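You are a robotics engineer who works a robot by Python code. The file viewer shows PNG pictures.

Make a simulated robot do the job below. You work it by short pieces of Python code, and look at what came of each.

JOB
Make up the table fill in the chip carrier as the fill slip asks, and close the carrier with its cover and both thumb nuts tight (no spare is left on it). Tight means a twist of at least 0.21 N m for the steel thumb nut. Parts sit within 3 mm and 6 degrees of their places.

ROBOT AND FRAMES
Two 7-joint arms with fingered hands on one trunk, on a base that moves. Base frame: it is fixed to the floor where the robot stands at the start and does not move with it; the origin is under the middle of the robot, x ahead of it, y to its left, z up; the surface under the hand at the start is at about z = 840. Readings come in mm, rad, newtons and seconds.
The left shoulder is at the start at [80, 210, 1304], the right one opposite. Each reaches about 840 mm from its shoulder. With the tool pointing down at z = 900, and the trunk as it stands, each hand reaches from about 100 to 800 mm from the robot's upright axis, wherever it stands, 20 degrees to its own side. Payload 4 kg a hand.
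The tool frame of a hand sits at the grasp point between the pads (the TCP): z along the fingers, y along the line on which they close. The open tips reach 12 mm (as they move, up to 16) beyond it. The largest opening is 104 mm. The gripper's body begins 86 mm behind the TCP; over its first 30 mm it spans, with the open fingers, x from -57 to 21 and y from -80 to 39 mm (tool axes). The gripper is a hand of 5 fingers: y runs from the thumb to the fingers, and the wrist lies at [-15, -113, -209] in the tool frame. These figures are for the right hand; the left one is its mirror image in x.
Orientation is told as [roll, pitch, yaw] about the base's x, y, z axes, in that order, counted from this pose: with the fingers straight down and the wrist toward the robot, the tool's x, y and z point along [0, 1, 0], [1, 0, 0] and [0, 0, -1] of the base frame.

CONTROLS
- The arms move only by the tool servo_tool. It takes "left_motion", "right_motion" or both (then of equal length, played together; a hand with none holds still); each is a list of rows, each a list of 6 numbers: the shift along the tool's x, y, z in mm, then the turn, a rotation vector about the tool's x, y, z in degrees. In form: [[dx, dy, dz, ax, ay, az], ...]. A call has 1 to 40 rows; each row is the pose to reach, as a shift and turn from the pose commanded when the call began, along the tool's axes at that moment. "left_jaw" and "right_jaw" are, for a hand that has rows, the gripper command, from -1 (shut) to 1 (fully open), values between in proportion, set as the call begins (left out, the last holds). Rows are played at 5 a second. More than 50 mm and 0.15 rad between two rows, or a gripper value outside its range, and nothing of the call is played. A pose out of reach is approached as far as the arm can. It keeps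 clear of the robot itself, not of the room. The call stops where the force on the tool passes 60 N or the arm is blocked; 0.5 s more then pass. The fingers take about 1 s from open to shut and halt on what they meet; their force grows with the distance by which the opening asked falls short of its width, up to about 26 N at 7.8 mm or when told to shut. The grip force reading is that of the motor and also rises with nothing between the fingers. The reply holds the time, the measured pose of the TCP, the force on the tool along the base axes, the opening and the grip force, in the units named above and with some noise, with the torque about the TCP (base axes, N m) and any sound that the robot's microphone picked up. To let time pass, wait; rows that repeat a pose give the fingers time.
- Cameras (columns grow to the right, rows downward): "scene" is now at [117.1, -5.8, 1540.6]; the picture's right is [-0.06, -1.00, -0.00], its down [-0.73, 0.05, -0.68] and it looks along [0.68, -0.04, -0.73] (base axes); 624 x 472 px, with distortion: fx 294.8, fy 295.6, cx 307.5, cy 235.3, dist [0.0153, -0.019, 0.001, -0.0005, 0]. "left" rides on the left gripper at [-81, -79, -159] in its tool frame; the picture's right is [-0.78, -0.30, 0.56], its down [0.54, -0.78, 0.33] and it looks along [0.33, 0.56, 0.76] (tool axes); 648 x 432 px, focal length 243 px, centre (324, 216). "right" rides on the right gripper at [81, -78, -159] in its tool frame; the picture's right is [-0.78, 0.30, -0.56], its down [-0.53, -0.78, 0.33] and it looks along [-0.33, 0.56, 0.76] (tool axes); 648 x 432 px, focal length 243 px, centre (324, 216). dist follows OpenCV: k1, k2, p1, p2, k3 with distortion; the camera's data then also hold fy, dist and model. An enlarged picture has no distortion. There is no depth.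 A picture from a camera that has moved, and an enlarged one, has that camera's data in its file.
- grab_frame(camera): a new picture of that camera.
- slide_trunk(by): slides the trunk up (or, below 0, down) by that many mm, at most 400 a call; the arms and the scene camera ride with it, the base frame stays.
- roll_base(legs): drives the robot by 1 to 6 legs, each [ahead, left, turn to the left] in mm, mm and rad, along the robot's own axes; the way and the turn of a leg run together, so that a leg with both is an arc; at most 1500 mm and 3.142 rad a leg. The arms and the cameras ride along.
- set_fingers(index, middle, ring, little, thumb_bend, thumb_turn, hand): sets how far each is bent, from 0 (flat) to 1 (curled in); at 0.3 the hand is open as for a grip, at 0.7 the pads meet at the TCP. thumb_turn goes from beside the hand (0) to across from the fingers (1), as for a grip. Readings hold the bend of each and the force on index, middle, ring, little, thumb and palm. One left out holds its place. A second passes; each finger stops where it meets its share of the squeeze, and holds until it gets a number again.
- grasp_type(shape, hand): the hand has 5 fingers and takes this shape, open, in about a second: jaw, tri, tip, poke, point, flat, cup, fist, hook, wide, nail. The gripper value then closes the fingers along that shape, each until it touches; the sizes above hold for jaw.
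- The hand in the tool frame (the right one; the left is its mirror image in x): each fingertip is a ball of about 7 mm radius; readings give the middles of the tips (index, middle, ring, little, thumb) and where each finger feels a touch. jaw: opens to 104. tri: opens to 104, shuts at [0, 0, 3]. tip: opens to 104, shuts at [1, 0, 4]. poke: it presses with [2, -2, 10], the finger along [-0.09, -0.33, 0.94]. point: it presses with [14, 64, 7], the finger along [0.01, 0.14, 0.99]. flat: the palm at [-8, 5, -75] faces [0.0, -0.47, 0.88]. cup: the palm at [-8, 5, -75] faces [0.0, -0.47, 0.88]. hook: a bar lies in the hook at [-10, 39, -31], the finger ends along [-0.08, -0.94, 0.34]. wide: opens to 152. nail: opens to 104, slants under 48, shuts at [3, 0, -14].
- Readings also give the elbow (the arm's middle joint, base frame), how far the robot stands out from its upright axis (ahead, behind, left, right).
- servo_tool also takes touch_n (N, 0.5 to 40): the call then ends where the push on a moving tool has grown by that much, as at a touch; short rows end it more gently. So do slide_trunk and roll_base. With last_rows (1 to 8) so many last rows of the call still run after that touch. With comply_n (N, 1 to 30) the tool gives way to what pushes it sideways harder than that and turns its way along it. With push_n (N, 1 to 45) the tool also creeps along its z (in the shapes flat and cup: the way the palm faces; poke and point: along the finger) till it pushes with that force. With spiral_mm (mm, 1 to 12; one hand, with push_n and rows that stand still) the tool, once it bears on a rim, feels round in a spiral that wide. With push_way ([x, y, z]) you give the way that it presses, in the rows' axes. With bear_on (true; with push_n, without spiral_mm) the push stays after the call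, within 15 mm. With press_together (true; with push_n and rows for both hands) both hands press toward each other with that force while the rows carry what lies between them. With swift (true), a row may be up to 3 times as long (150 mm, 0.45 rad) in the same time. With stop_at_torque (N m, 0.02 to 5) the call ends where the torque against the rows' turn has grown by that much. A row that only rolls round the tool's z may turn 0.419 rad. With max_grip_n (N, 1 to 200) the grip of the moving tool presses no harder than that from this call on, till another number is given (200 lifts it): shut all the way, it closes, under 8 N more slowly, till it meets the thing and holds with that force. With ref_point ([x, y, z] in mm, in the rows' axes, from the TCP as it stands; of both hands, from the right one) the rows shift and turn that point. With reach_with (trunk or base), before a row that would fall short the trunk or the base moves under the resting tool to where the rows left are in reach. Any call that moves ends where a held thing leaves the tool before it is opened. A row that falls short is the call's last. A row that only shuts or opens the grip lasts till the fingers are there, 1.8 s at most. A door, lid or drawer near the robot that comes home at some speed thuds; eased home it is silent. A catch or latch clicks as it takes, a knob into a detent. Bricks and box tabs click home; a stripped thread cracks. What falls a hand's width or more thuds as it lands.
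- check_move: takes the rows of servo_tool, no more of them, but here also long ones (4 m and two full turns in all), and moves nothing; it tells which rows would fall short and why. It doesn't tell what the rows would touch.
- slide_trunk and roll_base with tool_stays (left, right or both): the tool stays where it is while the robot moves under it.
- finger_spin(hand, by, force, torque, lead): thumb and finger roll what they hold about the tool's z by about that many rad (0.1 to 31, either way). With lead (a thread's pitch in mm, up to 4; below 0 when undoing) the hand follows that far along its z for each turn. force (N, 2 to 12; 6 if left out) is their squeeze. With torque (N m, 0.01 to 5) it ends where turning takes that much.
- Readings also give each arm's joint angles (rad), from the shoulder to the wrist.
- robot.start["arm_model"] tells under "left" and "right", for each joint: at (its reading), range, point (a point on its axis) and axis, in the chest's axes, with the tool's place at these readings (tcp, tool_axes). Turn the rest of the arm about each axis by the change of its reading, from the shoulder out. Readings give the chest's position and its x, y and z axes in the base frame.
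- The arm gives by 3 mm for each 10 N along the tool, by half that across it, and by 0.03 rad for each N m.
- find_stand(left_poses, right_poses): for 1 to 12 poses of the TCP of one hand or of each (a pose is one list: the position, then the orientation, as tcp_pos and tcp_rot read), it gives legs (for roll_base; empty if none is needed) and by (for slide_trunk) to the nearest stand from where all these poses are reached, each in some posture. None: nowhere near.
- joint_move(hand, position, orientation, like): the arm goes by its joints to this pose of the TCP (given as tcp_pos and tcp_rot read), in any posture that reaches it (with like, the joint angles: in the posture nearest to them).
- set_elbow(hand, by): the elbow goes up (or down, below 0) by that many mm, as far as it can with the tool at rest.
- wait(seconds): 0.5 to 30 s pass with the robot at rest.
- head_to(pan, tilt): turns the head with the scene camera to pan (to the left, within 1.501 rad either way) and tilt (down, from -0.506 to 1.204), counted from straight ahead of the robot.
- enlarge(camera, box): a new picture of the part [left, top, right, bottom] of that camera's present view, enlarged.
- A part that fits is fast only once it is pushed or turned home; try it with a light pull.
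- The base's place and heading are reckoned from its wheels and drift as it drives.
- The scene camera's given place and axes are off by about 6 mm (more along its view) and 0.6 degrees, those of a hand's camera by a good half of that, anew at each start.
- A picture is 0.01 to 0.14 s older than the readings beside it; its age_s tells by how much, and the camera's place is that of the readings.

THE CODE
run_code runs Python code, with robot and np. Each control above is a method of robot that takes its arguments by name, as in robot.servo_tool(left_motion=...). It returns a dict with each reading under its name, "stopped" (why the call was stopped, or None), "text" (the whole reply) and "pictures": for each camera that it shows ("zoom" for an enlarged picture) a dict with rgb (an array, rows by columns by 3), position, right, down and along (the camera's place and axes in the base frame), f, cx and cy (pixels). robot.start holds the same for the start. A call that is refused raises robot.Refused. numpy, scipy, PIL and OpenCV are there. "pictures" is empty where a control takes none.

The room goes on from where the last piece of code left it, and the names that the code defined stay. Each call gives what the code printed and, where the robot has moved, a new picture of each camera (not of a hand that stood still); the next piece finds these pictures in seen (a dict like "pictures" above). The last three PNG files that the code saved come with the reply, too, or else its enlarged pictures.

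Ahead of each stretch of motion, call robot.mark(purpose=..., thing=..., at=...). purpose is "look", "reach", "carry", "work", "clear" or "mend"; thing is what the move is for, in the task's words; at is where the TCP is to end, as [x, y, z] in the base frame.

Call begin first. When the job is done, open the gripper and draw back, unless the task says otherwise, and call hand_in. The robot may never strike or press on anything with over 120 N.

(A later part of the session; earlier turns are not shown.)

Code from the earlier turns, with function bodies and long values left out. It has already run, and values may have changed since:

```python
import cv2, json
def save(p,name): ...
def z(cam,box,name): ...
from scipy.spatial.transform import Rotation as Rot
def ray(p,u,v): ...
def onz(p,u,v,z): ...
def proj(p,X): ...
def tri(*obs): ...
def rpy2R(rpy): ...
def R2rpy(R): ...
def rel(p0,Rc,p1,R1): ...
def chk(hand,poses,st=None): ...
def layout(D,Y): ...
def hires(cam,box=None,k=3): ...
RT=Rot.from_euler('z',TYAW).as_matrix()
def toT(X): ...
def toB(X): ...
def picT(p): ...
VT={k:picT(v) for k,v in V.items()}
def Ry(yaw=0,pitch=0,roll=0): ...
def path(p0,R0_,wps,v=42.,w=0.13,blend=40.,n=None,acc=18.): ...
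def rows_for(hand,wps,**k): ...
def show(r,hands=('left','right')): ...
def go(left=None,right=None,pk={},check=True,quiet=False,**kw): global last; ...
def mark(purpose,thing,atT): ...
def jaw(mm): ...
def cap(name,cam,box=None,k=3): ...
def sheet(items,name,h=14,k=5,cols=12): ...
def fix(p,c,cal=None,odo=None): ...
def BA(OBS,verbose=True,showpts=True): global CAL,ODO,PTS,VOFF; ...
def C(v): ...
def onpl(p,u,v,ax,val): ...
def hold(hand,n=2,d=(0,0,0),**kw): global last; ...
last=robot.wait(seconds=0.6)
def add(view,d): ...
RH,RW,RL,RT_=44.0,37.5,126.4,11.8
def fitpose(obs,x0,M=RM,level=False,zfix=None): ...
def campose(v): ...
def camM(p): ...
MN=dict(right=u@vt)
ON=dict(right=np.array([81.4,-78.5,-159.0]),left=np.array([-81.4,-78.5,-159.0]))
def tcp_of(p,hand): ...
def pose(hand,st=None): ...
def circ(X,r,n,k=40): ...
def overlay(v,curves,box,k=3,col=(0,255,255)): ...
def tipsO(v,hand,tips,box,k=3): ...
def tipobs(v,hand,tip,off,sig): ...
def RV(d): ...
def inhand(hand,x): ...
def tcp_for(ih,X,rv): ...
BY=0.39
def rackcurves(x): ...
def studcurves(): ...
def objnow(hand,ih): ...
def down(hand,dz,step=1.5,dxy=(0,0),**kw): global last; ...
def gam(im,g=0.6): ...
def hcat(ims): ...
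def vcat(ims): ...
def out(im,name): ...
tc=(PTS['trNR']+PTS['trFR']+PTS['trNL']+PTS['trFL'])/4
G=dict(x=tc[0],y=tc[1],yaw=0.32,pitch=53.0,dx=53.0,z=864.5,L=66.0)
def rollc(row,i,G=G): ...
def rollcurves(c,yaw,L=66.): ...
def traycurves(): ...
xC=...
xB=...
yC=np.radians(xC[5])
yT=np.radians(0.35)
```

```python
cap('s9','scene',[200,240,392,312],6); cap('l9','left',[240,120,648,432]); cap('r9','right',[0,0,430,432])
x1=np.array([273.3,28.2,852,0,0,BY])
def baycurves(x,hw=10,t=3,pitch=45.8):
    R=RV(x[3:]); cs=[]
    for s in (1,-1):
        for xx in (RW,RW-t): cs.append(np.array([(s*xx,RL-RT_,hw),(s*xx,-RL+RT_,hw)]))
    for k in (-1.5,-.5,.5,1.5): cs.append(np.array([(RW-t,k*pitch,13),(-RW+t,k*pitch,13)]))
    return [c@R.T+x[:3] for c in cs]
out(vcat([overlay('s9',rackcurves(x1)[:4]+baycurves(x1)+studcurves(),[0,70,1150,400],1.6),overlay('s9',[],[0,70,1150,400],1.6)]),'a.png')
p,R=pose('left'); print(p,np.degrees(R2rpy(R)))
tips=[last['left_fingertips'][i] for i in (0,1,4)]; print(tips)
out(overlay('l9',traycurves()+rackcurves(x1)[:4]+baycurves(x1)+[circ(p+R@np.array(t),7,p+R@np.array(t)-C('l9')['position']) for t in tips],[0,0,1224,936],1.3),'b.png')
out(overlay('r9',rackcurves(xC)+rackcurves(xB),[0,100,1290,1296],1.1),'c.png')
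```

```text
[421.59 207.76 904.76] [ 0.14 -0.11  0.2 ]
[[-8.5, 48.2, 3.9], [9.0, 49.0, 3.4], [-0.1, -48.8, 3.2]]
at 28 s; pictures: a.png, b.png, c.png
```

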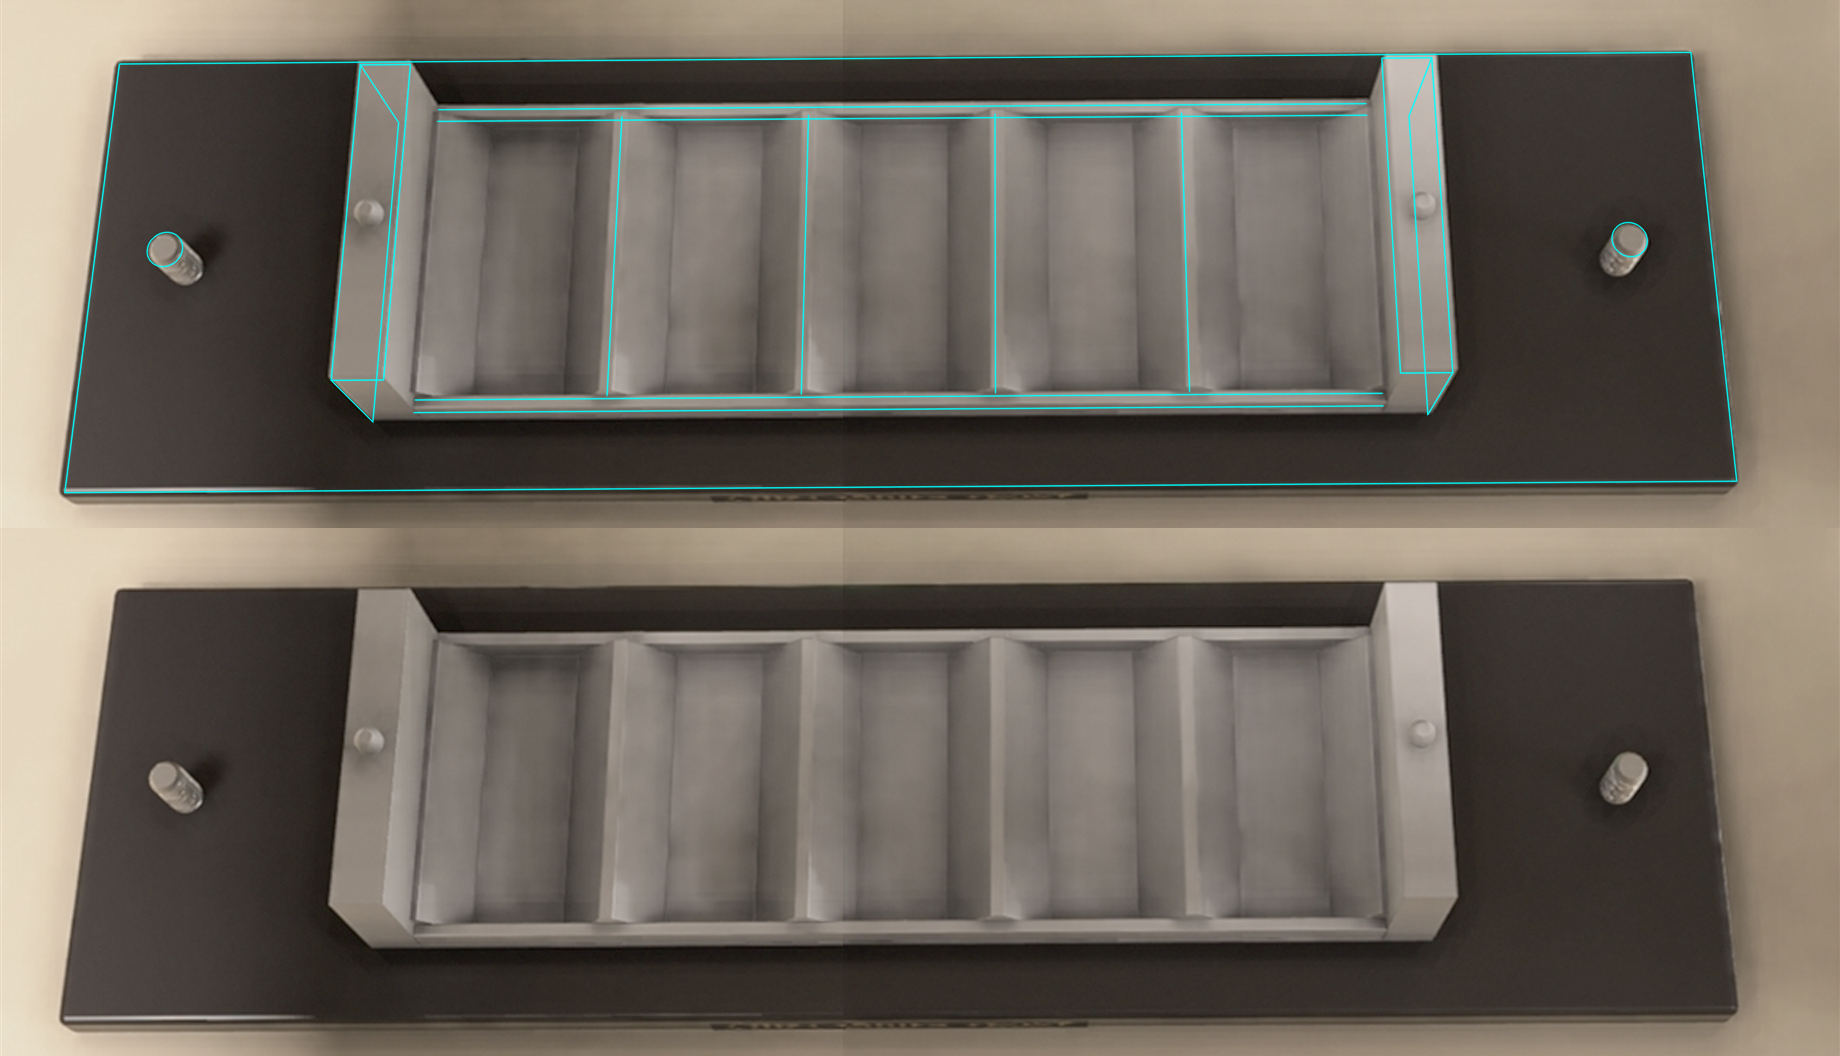

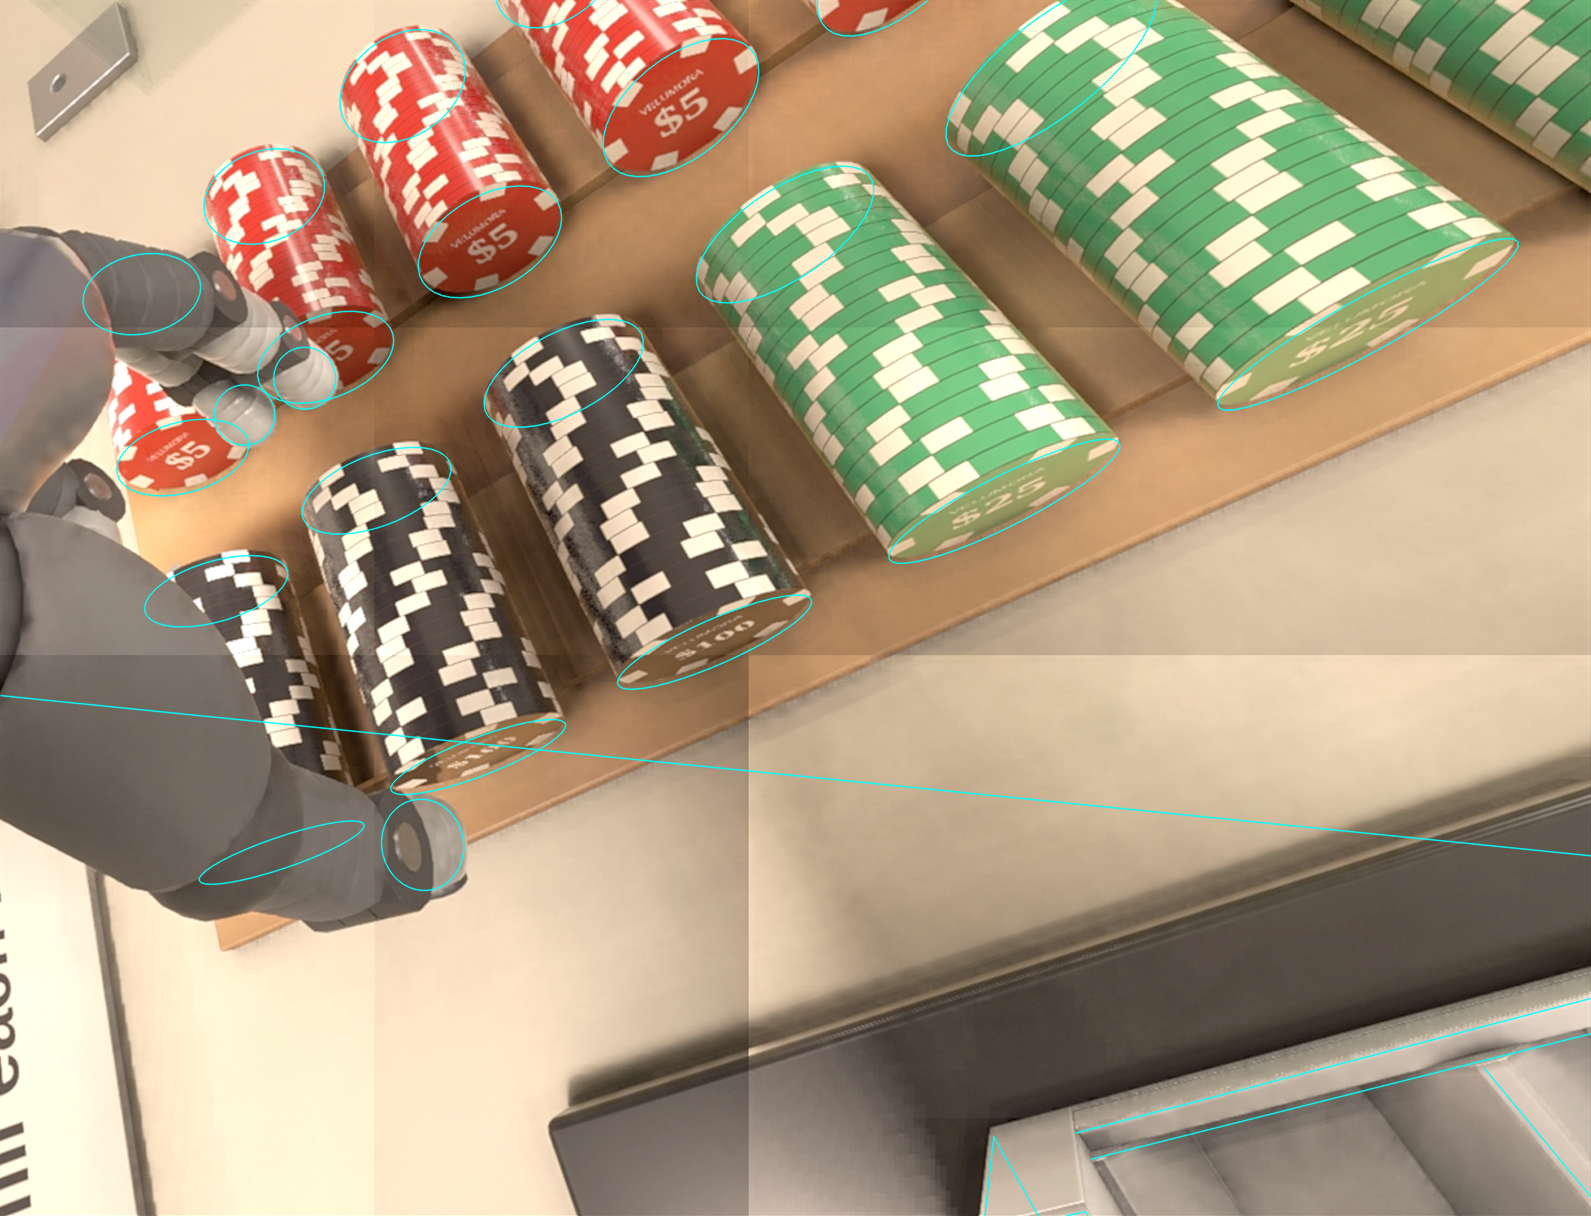

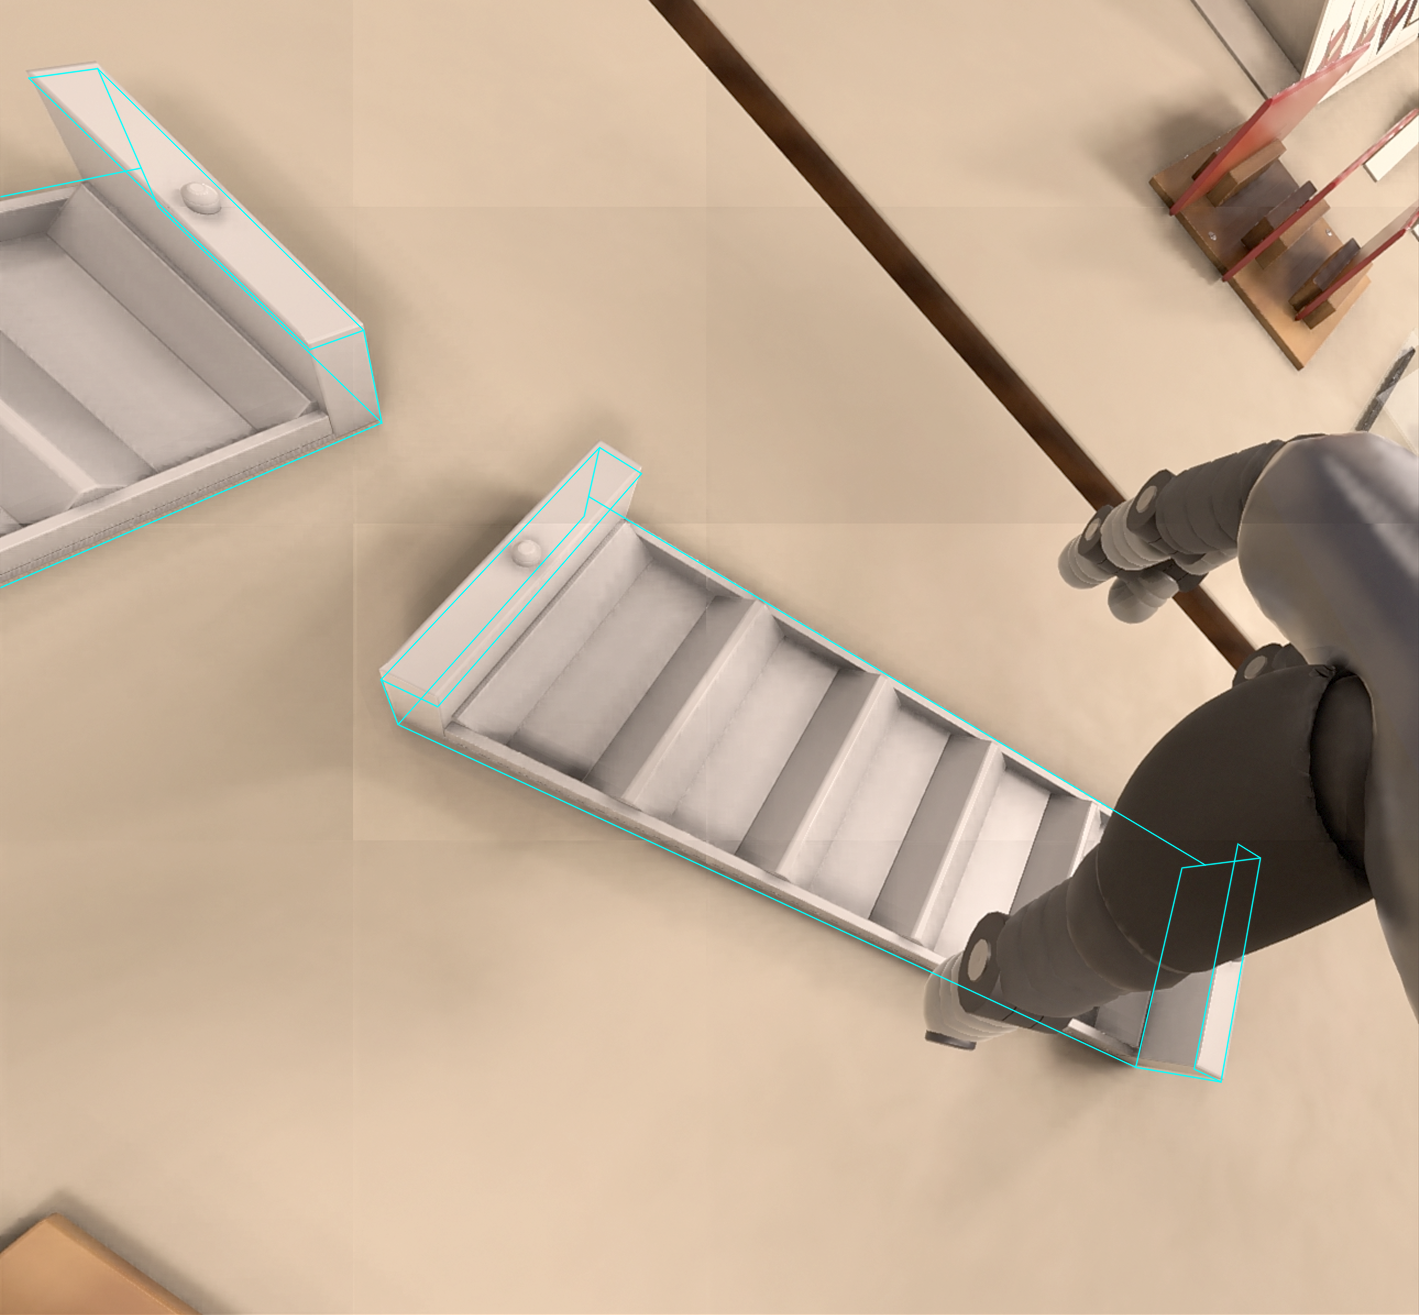

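```python
RL=127.0; RT_=12.0
RM=dict(FL=(RW,RL,RH),FL2=(RW,RL-RT_,RH),NL=(-RW,RL,RH),NL2=(-RW,RL-RT_,RH),NLb=(-RW,RL,0),FLb=(RW,RL,0),NL2b=(-RW,RL-RT_,0),
        FR=(RW,-RL,RH),FR2=(RW,-RL+RT_,RH),NR=(-RW,-RL,RH),NR2=(-RW,-RL+RT_,RH),NRb=(-RW,-RL,0),NR2b=(-RW,-RL+RT_,0),FRb=(RW,-RL,0),pL=(0,121,RH+4.5),pR=(0,-121,RH+4.5))
c=rollc(0,1)
mark('reach','$100 roll',[c[0],c[1],869.5])
go(left=[([c[0],c[1],869.5],Ry(yT))],pk=dict(v=16,acc=8))
hold('left',1,left_jaw=-1,max_grip_n=16)
p,R=pose('left'); print(p,np.degrees(R2rpy(R)))
cap('l10','left',[240,150,456,340],4)
out(overlay('l10',traycurves(),[0,0,860,760],1.5),'a.png')
```

```text
t=29.6 stopped: None
  left T [421.1 207.8 869.8] rpy° [ 0.11 -0.11  0.29] F [0.3 1.  0.1] M [ 0.    0.   -0.01] open 81.3 grip 0.1 ff [0.0, 0.0, 0.0, 0.0, 0.0, 0.0] elbow [  14.  203. 1013.]
  > left joints allow a turn about the tool's z of: [3.84, -1.745]
t=31.7 stopped: None
  left T [421.1 209.8 869.4] rpy° [0.11 0.06 0.23] F [ 0.9 -0.8  0. ] M [-0.04  0.01  0.01] open 58.4 grip 16.3 ff [8.1, 7.4, 0.1, 0.0, 15.6, 0.0] elbow [  13.  204. 1011.]
  > left_mean force: [0.0, 0.04, -0.05]
  > left_touch: [[-8.3, 35.4, 4.0], [7.9, 35.5, 4.0], -, -, [0.6, -31.2, 2.9]]
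  > right_mean force: [0.13, 0.05, 0.13]
  > left joints allow a turn about the tool's z of: [3.84, -1.745]
  tips [[-9.3, 39.1, 4.5], [8.3, 38.5, 4.3], [0.5, -36.0, 3.5]]
[420.08 208.04 869.09] [ 0.23 -0.04  0.28]
at 32 s; pictures: scene, left, a.png
```

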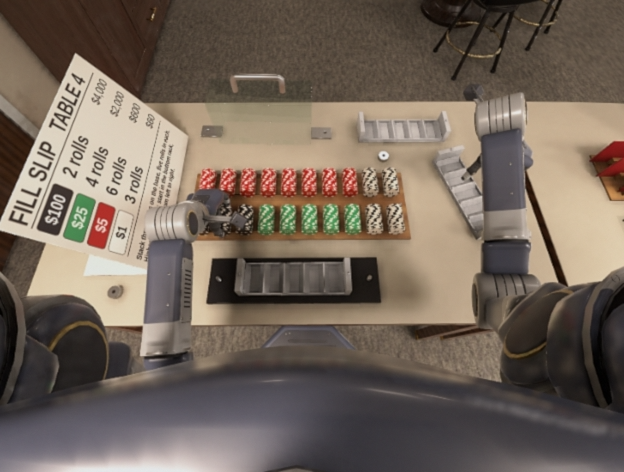

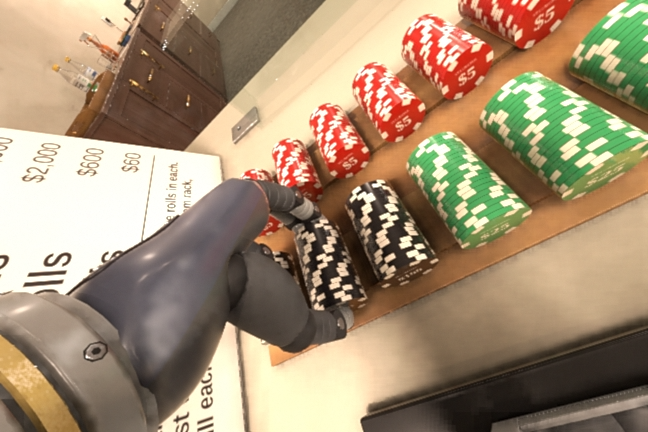

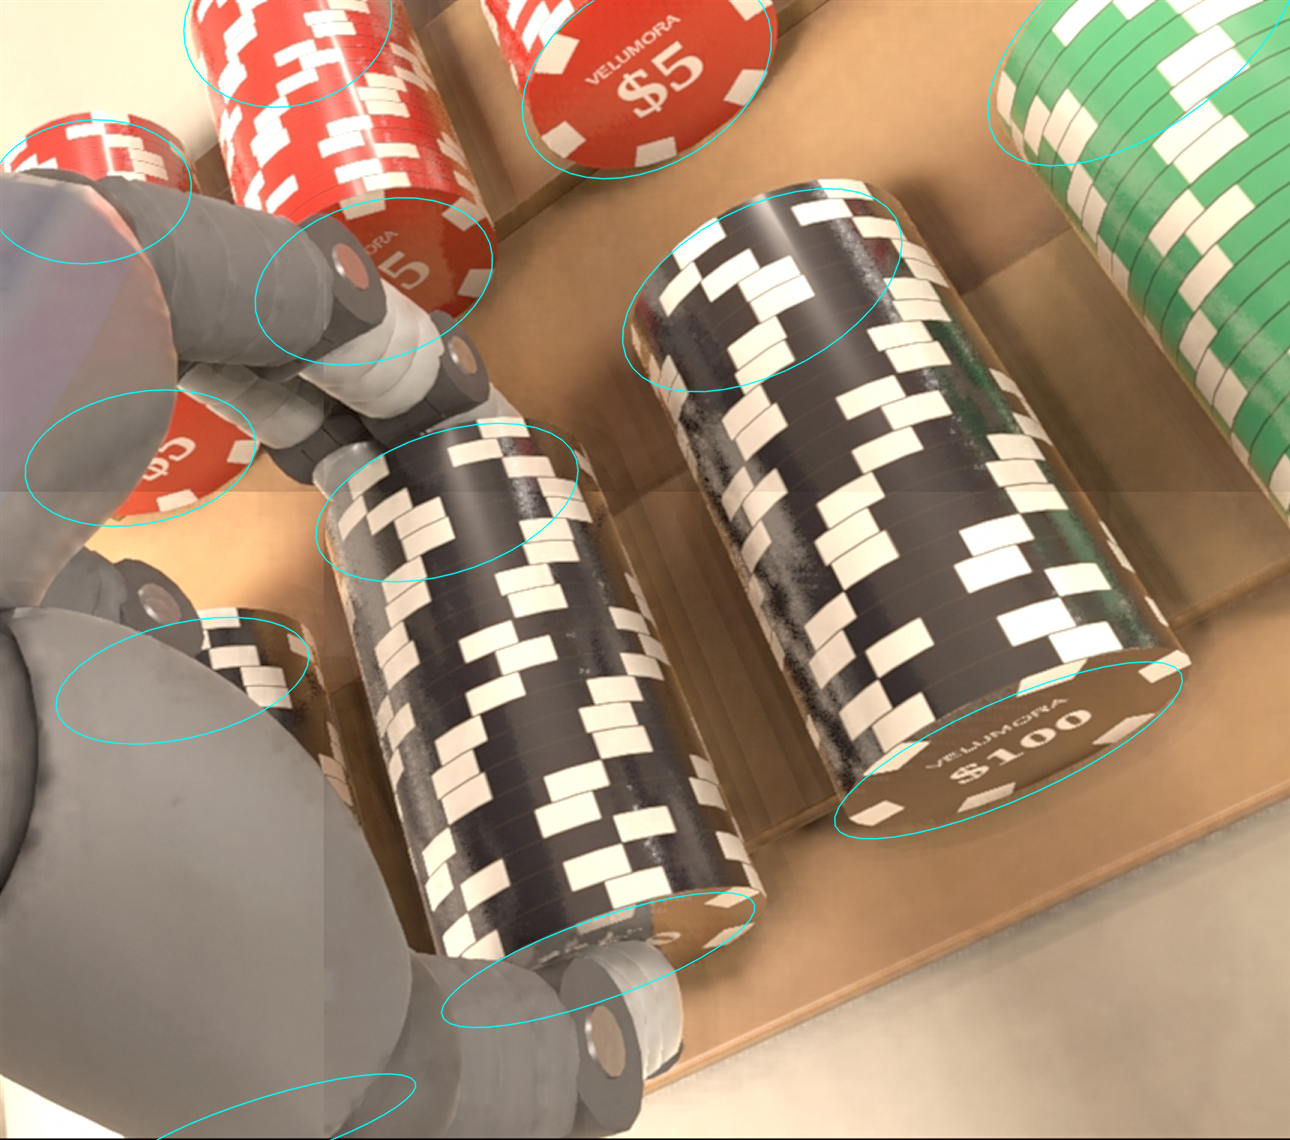

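```python
def totool(v,hand,u,w,ax,val):
    p,R=tcp_of(VT[v],hand); o,d=ray(C(v),u,w); o=R.T@(o-p); d=R.T@d; return o+d*(val-o[ax])/d[ax]
print('ring joint',[totool('l9','left',95/1.3,485/1.3,0,x) for x in (15,18,21)])
print('index PIP',totool('l9','left',226/1.3,287/1.3,0,-17))
print(last['left_fingertips'],last['left_bend'])
out(gam(cap('l10b','left',[215,190,323,262],6)['rgb'],0.6),'a.png')
print(last['left_touch'])
```

```text
ring joint [array([ 15.  ,  19.07, -43.74]), array([ 18.  ,  21.84, -40.36]), array([ 21.  ,  24.61, -36.98])]
index PIP [-17.    48.88 -33.38]
[[-9.3, 39.1, 4.5], [8.3, 38.5, 4.3], [24.5, -6.7, -62.7], [36.1, -5.8, -68.5], [0.5, -36.0, 3.5]] [0.45, 0.45, 1.0, 1.0, 0.51, 1.0]
[[-8.3, 35.4, 4.0], [7.9, 35.5, 4.0], None, None, [0.6, -31.2, 2.9]]
at 32 s; pictures: a.png
```

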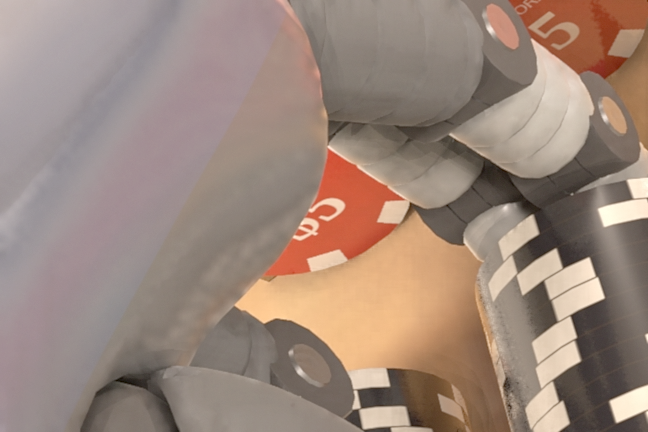

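```python
EST={}
def est_set(hand,p,R,P=0.25,Pr=0.01): EST[hand]=dict(p=np.array(p,float),R=R,P=np.ones(3)*P,Pr=np.ones(3)*Pr,seen=None)
def est_upd(hand,p,R,s=0.75,sr=0.11):
    e=EST[hand]; K=e['P']/(e['P']+s*s); e['p']=e['p']+K*(p-e['p']); e['P']=(1-K)*e['P']
    K=e['Pr']/(e['Pr']+sr*sr); d=Rot.from_matrix(R@e['R'].T).as_rotvec(); e['R']=Rot.from_rotvec(K*d).as_matrix()@e['R']; e['Pr']=(1-K)*e['Pr']
def rawpose(hand): return tcp_of(picT(robot.grab_frame(camera=hand)['pictures'][hand]),hand)
def pose(hand,st=None):
    if st is not None: return toT(st[hand+'_tcp_pos']), RT.T@rpy2R(st[hand+'_tcp_rot'])
    p,R=rawpose(hand); e=EST[hand]
    if e['seen'] is None or np.abs(p-e['seen']).max()>1e-6: est_upd(hand,p,R); e['seen']=p
    return e['p'].copy(),e['R'].copy()
def play(rows,quiet=False,**kw):
    """rows: dict hand->rows; keeps the estimate of the tool pose"""
    global last
    last=robot.servo_tool(**{h+'_motion':r_ for h,r_ in rows.items()},**kw)
    loose=any(k in kw for k in ('push_n','comply_n','spiral_mm','stop_at_torque'))
    for h,r_ in rows.items():
        e=EST[h]; d=e['R']@np.array(r_[-1][:3]); L=np.linalg.norm(d)
        e['p']=e['p']+d; e['R']=e['R']@RV(r_[-1][3:])
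        e['P']=e['P']+min(0.5,0.15+L*0.004)**2; e['Pr']=e['Pr']+min(0.15,0.04+L*0.002)**2
        if last['stopped'] and not loose and L<40: e['P']=e['P']+100*(d/max(L,1e-6))**2+0.1
        elif last['stopped'] or loose: e['P']=e['P']+(1e4 if last['stopped'] and not loose else np.array([2,2,100])); e['Pr']=e['Pr']+(100 if last['stopped'] else 0.2)
        pm,Rm=pose(h,last)
        if np.linalg.norm(pm-e['p'])>5: e['P']=e['P']+400
        est_upd(h,pm,Rm,s=1.1,sr=0.15)
    if not quiet: show(last,list(rows))
    return last
def go(left=None,right=None,pk={},check=True,quiet=False,**kw):
    hs=[h for h,wp in (('left',left),('right',right)) if wp is not None]; W=dict(left=left,right=right)
    P0={h:pose(h) for h in hs}
    n=max(len(path(*P0[h],W[h],**pk)) for h in hs)
    rows={h:[[float(x) for x in rel(*P0[h],p,R)] for p,R in path(*P0[h],W[h],**{**pk,'n':n})] for h in hs}
    if check:
        c=robot.check_move(**{h+'_motion':r_ for h,r_ in rows.items()})
        if 'every row is in reach' not in c['text'] or 'fall short' in c['text']: print(c['text']); raise RuntimeError('short')
    return play(rows,quiet,**kw)
def hold(hand,n=2,d=(0,0,0),quiet=False,**kw):
    return play({hand:[list(map(float,d))+[0,0,0]]*n},quiet,**kw)
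def down(hand,dz,step=1.5,dxy=(0,0),quiet=False,**kw):
    p,R=pose(hand); n=max(1,int(np.ceil(abs(dz)/step)))
    rows=[[float(x) for x in R.T@np.array([dxy[0]*min(1,(i+1)/2),dxy[1]*min(1,(i+1)/2),-dz*(i+1)/n])]+[0,0,0] for i in range(n)]
    return play({hand:rows},quiet,**kw)
def show(r,hands=('left','right')):
    print('t=%.1f'%r['clock'],('STOP: '+r['stopped'][:110]) if r['stopped'] else '')
    known=set(robot.start.keys())
    for h in hands:
        p,R=pose(h,r)
        print(' ',h,'T',p.round(1),'rpy',np.degrees(R2rpy(R)).round(2),'F',r[h+'_wrist_force'],'M',r[h+'_ft_torque'],'open',r[h+'_opening'],'ff',[r[h+'_finger forces'][i] for i in (0,1,2,4,5)],'elb',toT(r[h+'_elbow']).round(0))
        if r.get(h+'_touch'): print('   touch',r[h+'_touch'])
    for ln in r['text'].split('\n'):
        k=ln.split(':')[0]
        if k not in known and not ln.startswith(('at ','stopped in')) and not k.endswith('_touch') and 'joints allow' not in k and (not k.endswith('mean force') or k.split('_')[0] in hands): print('  >',ln)
est_set('left',[421.1,208.3,869.4],rpy2R(np.radians([0.13,-0.05,0.27])))
est_set('right',*pose('right',last),P=0.6)
XR=np.array([274.0,28.2]); yR=np.radians(BY)
def bay(level,i): return np.r_[XR,852+44*level+22.5]+RV([0,0,BY])@np.array([0,(2-i)*46.0,0])
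def rolloff(r,hand):
    t=r[hand+'_touch']; f=[t[i][1] for i in (0,1) if t[i]]; return (np.mean(f)+t[4][1])/2
off=2.1; b=bay(0,0); p,R=pose('left')
mark('carry','$100 roll',[b[0]-off,b[1],879])
go(left=[([p[0],p[1],940],Ry(yT),28),([b[0]-off,b[1],945],Ry(yR),25),([b[0]-off,b[1],893],Ry(yR))],pk=dict(v=38,acc=12))
print(rolloff(last,'left'),pose('left')[0])
```

```text
t=34.3 
  left T [270.6 120.4 894.6] rpy [0.06 0.11 0.34] F [0.6, 0.0, -2.1] M [-0.02, 0.0, 0.01] open 58.3 ff [8.0, 7.6, 0.1, 15.7, 0.0] elb [-125.  239. 1088.]
   touch [[-7.5, 34.4, 4.4], [7.9, 35.8, 4.2], None, None, [-0.7, -31.2, 2.8]]
1.9499999999999975 [271.32 120.53 893.85]
at 34 s; pictures: scene, left
```

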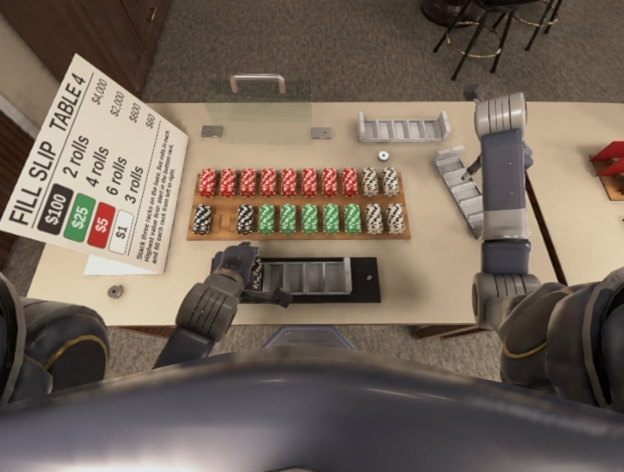

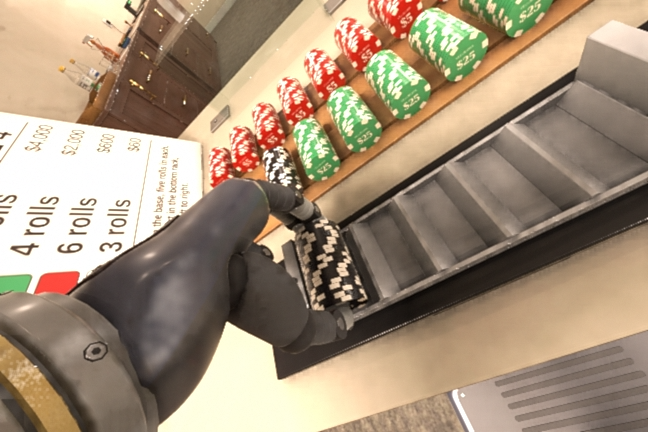

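```python
zs=robot.enlarge(camera='scene',box=[0,50,200,280])['pictures']['zoom']
out(cv2.resize(np.ascontiguousarray(np.rot90(np.asarray(zs['rgb']).astype(np.uint8),-1)),None,fx=2,fy=2,interpolation=cv2.INTER_CUBIC),'a.png')
def capE(name,hand,box=None,k=3):
    q=cap(name,hand,box,k); p,R=pose(hand); M=R@MN[hand]
    q.update(position=p+R@ON[hand],right=M[:,0],down=M[:,1],along=M[:,2]); return q
def clipc(v,cs):
    c=C(v); o=[]
    for cu in cs:
        cu=np.array(cu)
        if len(cu)<10: cu=np.vstack([np.linspace(cu[i],cu[i+1],25) for i in range(len(cu)-1)])
        m=(cu-c['position'])@c['along']>20
        if m.sum()>1: o.append(cu[m])
    return o
capE('l11','left',[260,150,540,400],4)
x1=np.r_[XR,852,0,0,BY]; p,R=pose('left')
cu=rackcurves(x1)[:4]+baycurves(x1,12.5,3,46)+studcurves()+rollcurves(p+R@np.array([0,2.0,4.3]),BY,66.5)
out(overlay('l11',clipc('l11',cu),[0,0,1120,1000],1.4),'b.png')
```

```text
at 34 s; pictures: a.png, b.png
```

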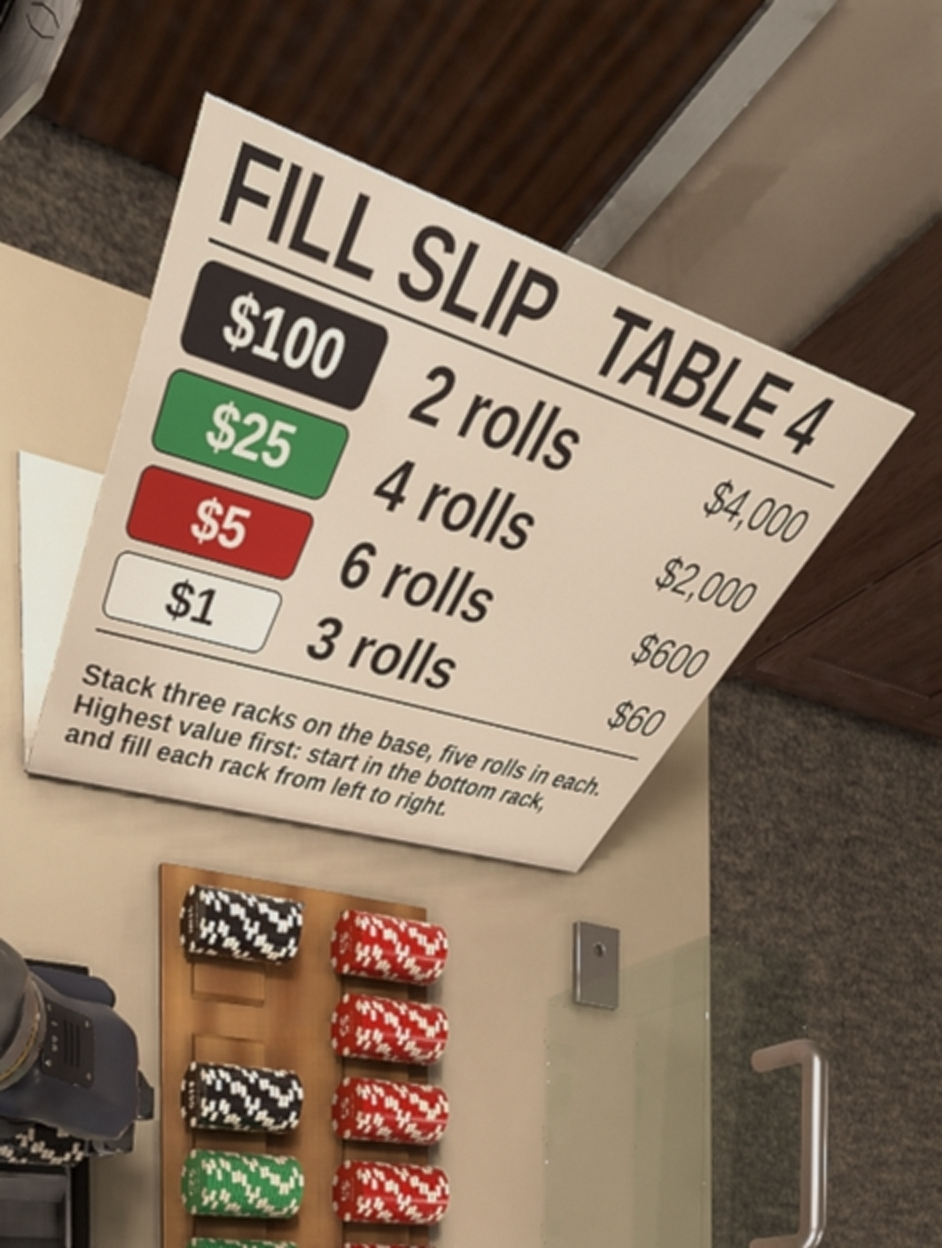

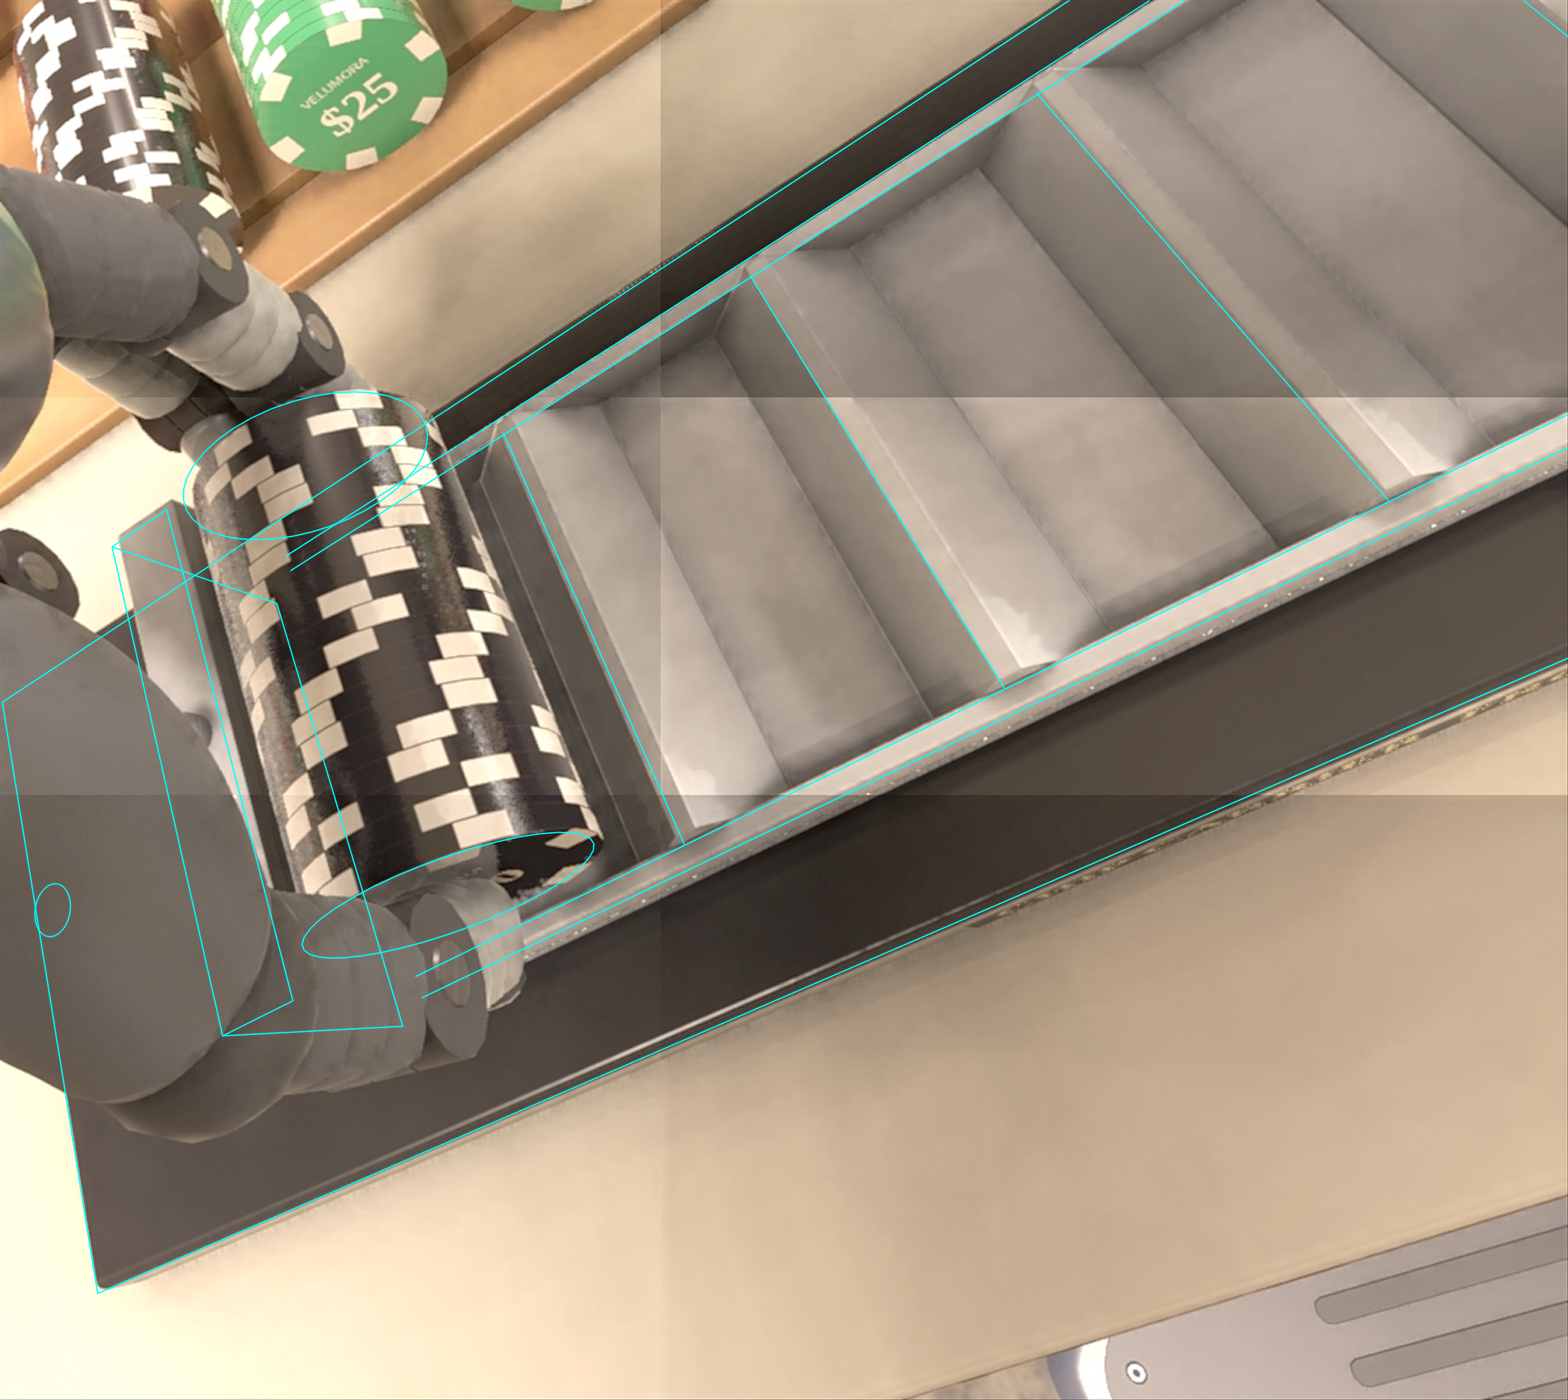

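```python
p,R=pose('left')
down('left',p[2]-875.5,2.5,touch_n=3); print(pose('left')[0])
```

```text
t=36.8 STOP: stopped in row 8 (left hand): the force on the tool changed by as much as was asked; the commanded pose now li
  left T [271.6 119.5 878.1] rpy [0.06 0.11 0.34] F [0.7, 0.1, -0.1] M [0.0, -0.01, 0.04] open 58.4 ff [6.9, 8.5, 0.1, 15.6, 0.1] elb [-125.  237. 1086.]
   touch [[-8.2, 34.5, 4.6], [8.7, 35.2, 3.9], None, None, [-0.2, -30.7, 2.8]]
[271.42 119.97 878.67]
at 37 s; pictures: scene, left
```

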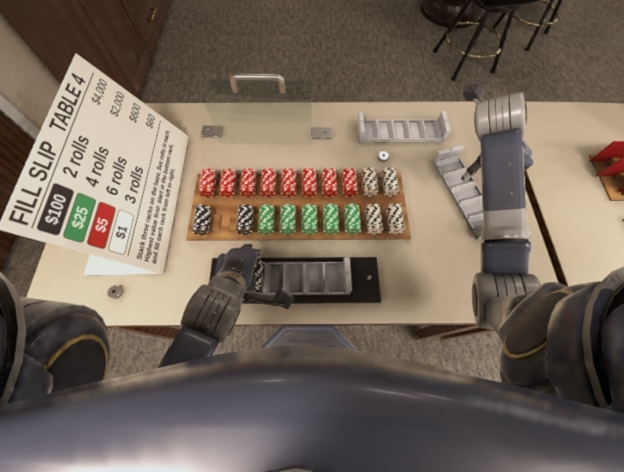

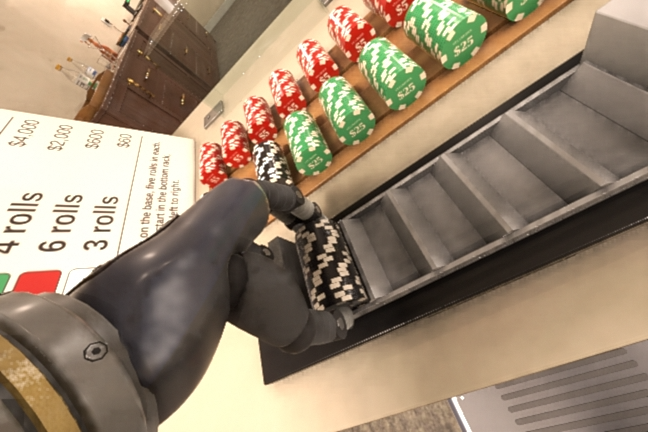

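```python
NAME={0:['$100']*3+['$25']*5+['$1']*2,1:['$5']*8+['$1']*2}
OFF={}
def safez(level): return 852+44*(level+1)+5+12+12
def release(hand,thing):
    p,R=pose(hand); mark('clear',thing,p); hold(hand,1,quiet=True,**{hand+'_jaw':jaw(82)})
def fetchwp(hand,row,i,level):
    p,R=pose(hand); c=rollc(row,i); zs=safez(level)
    return [([p[0],p[1],zs+8],R,20),([c[0]-1,c[1],max(zs-15,925)],Ry(yT),30),([c[0]-1,c[1],869.5],Ry(yT))]
def grip(hand):
    hold(hand,1,quiet=True,max_grip_n=16,**{hand+'_jaw':-1})
    ff=last[hand+'_finger forces']; t=last.get(hand+'_touch')
    if not(t and t[0] and t[1] and t[4] and ff[4]>10):
        show(last,[hand]); raise RuntimeError('grip')
    OFF[hand]=[rolloff(last,hand)]; OFF[hand+'z']=pose(hand)[0][2]-865.0
    print('grip',pose(hand)[0].round(1),'off %.1f'%OFF[hand][0],'len %.1f'%((t[0][1]+t[1][1])/2-t[4][1]),'ff',ff)
def fetch(hand,row,i,level):
    c=rollc(row,i); mark('reach',NAME[row][i]+' roll',[c[0]-1,c[1],869.5])
    go(**{hand:fetchwp(hand,row,i,level)},pk=dict(v=38,acc=11),quiet=True)
    if last['stopped']: show(last,[hand]); raise RuntimeError('stopped')
    grip(hand)
def carry(hand,level,i,thing):
    b=bay(level,i); p,R=pose(hand); o=np.mean(OFF[hand])-0.1; zs=852+44*(level+1)+5+24+12
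    mark('carry',thing,[b[0]-o,b[1],b[2]+4.3])
    go(**{hand:[([p[0],p[1],zs+4],Ry(yT),28 if level==0 else 40),([b[0]-o,b[1],zs+6],Ry(yR),22),([b[0]-o,b[1],b[2]+4.3+14],Ry(yR))]},pk=dict(v=38,acc=11),quiet=True)
    if last['stopped']: show(last,[hand]); raise RuntimeError('stopped')
    OFF[hand].append(rolloff(last,hand)); p,R=pose(hand)
    print('hover',p.round(1),'off',np.round(OFF[hand],1),'roll-bay',(p+R@np.array([0,np.mean(OFF[hand]),4.3])-b).round(1),'F',last[hand+'_wrist_force'],'elb',toT(last[hand+'_elbow']).round(0))
def lower(hand,level,i):
    b=bay(level,i); p,R=pose(hand); e=b-(p+R@np.array([0,np.mean(OFF[hand]),4.3]))
    down(hand,p[2]-(b[2]+4.3-3.3),2.5,dxy=e[:2],touch_n=3,quiet=True); p,R=pose(hand)
    dz=p[2]-OFF[hand+'z']-b[2]; print('down',p.round(1),'above seat %.1f'%dz,'F',last[hand+'_wrist_force'],'stop' if last['stopped'] else 'no touch')
    return dz
def chkpic(hand,level,name='a.png'):
    v=hand[0]+'tmp'; capE(v,hand,[260,150,540,400] if hand=='left' else [108,150,388,400],3)
    x=np.r_[XR,852+44*level,0,0,BY]; p,R=pose(hand)
    cu=rackcurves(x)[:4]+baycurves(x,12.5,3,46)[:4]+rollcurves(p+R@np.array([0,np.mean(OFF[hand]),4.3]),BY,66.5)
    out(overlay(v,clipc(v,cu),[0,0,840,750],1.5),name)
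release('left','$100 roll'); fetch('left',0,2,0); carry('left',0,1,'$100 roll'); chkpic('left',0)
```

```text
grip [421.3 154.4 868.6] off -0.0 len 65.8 ff [7.6, 7.7, 0.0, 0.1, 14.8, 0.1]
hover [273.3  74.3 892.6] off [-0.  -0.5] roll-bay [-0.6  0.1 13.8] F [-0.7, -0.6, -2.0] elb [ -85.  259. 1057.]
at 45 s; pictures: scene, left, a.png
```

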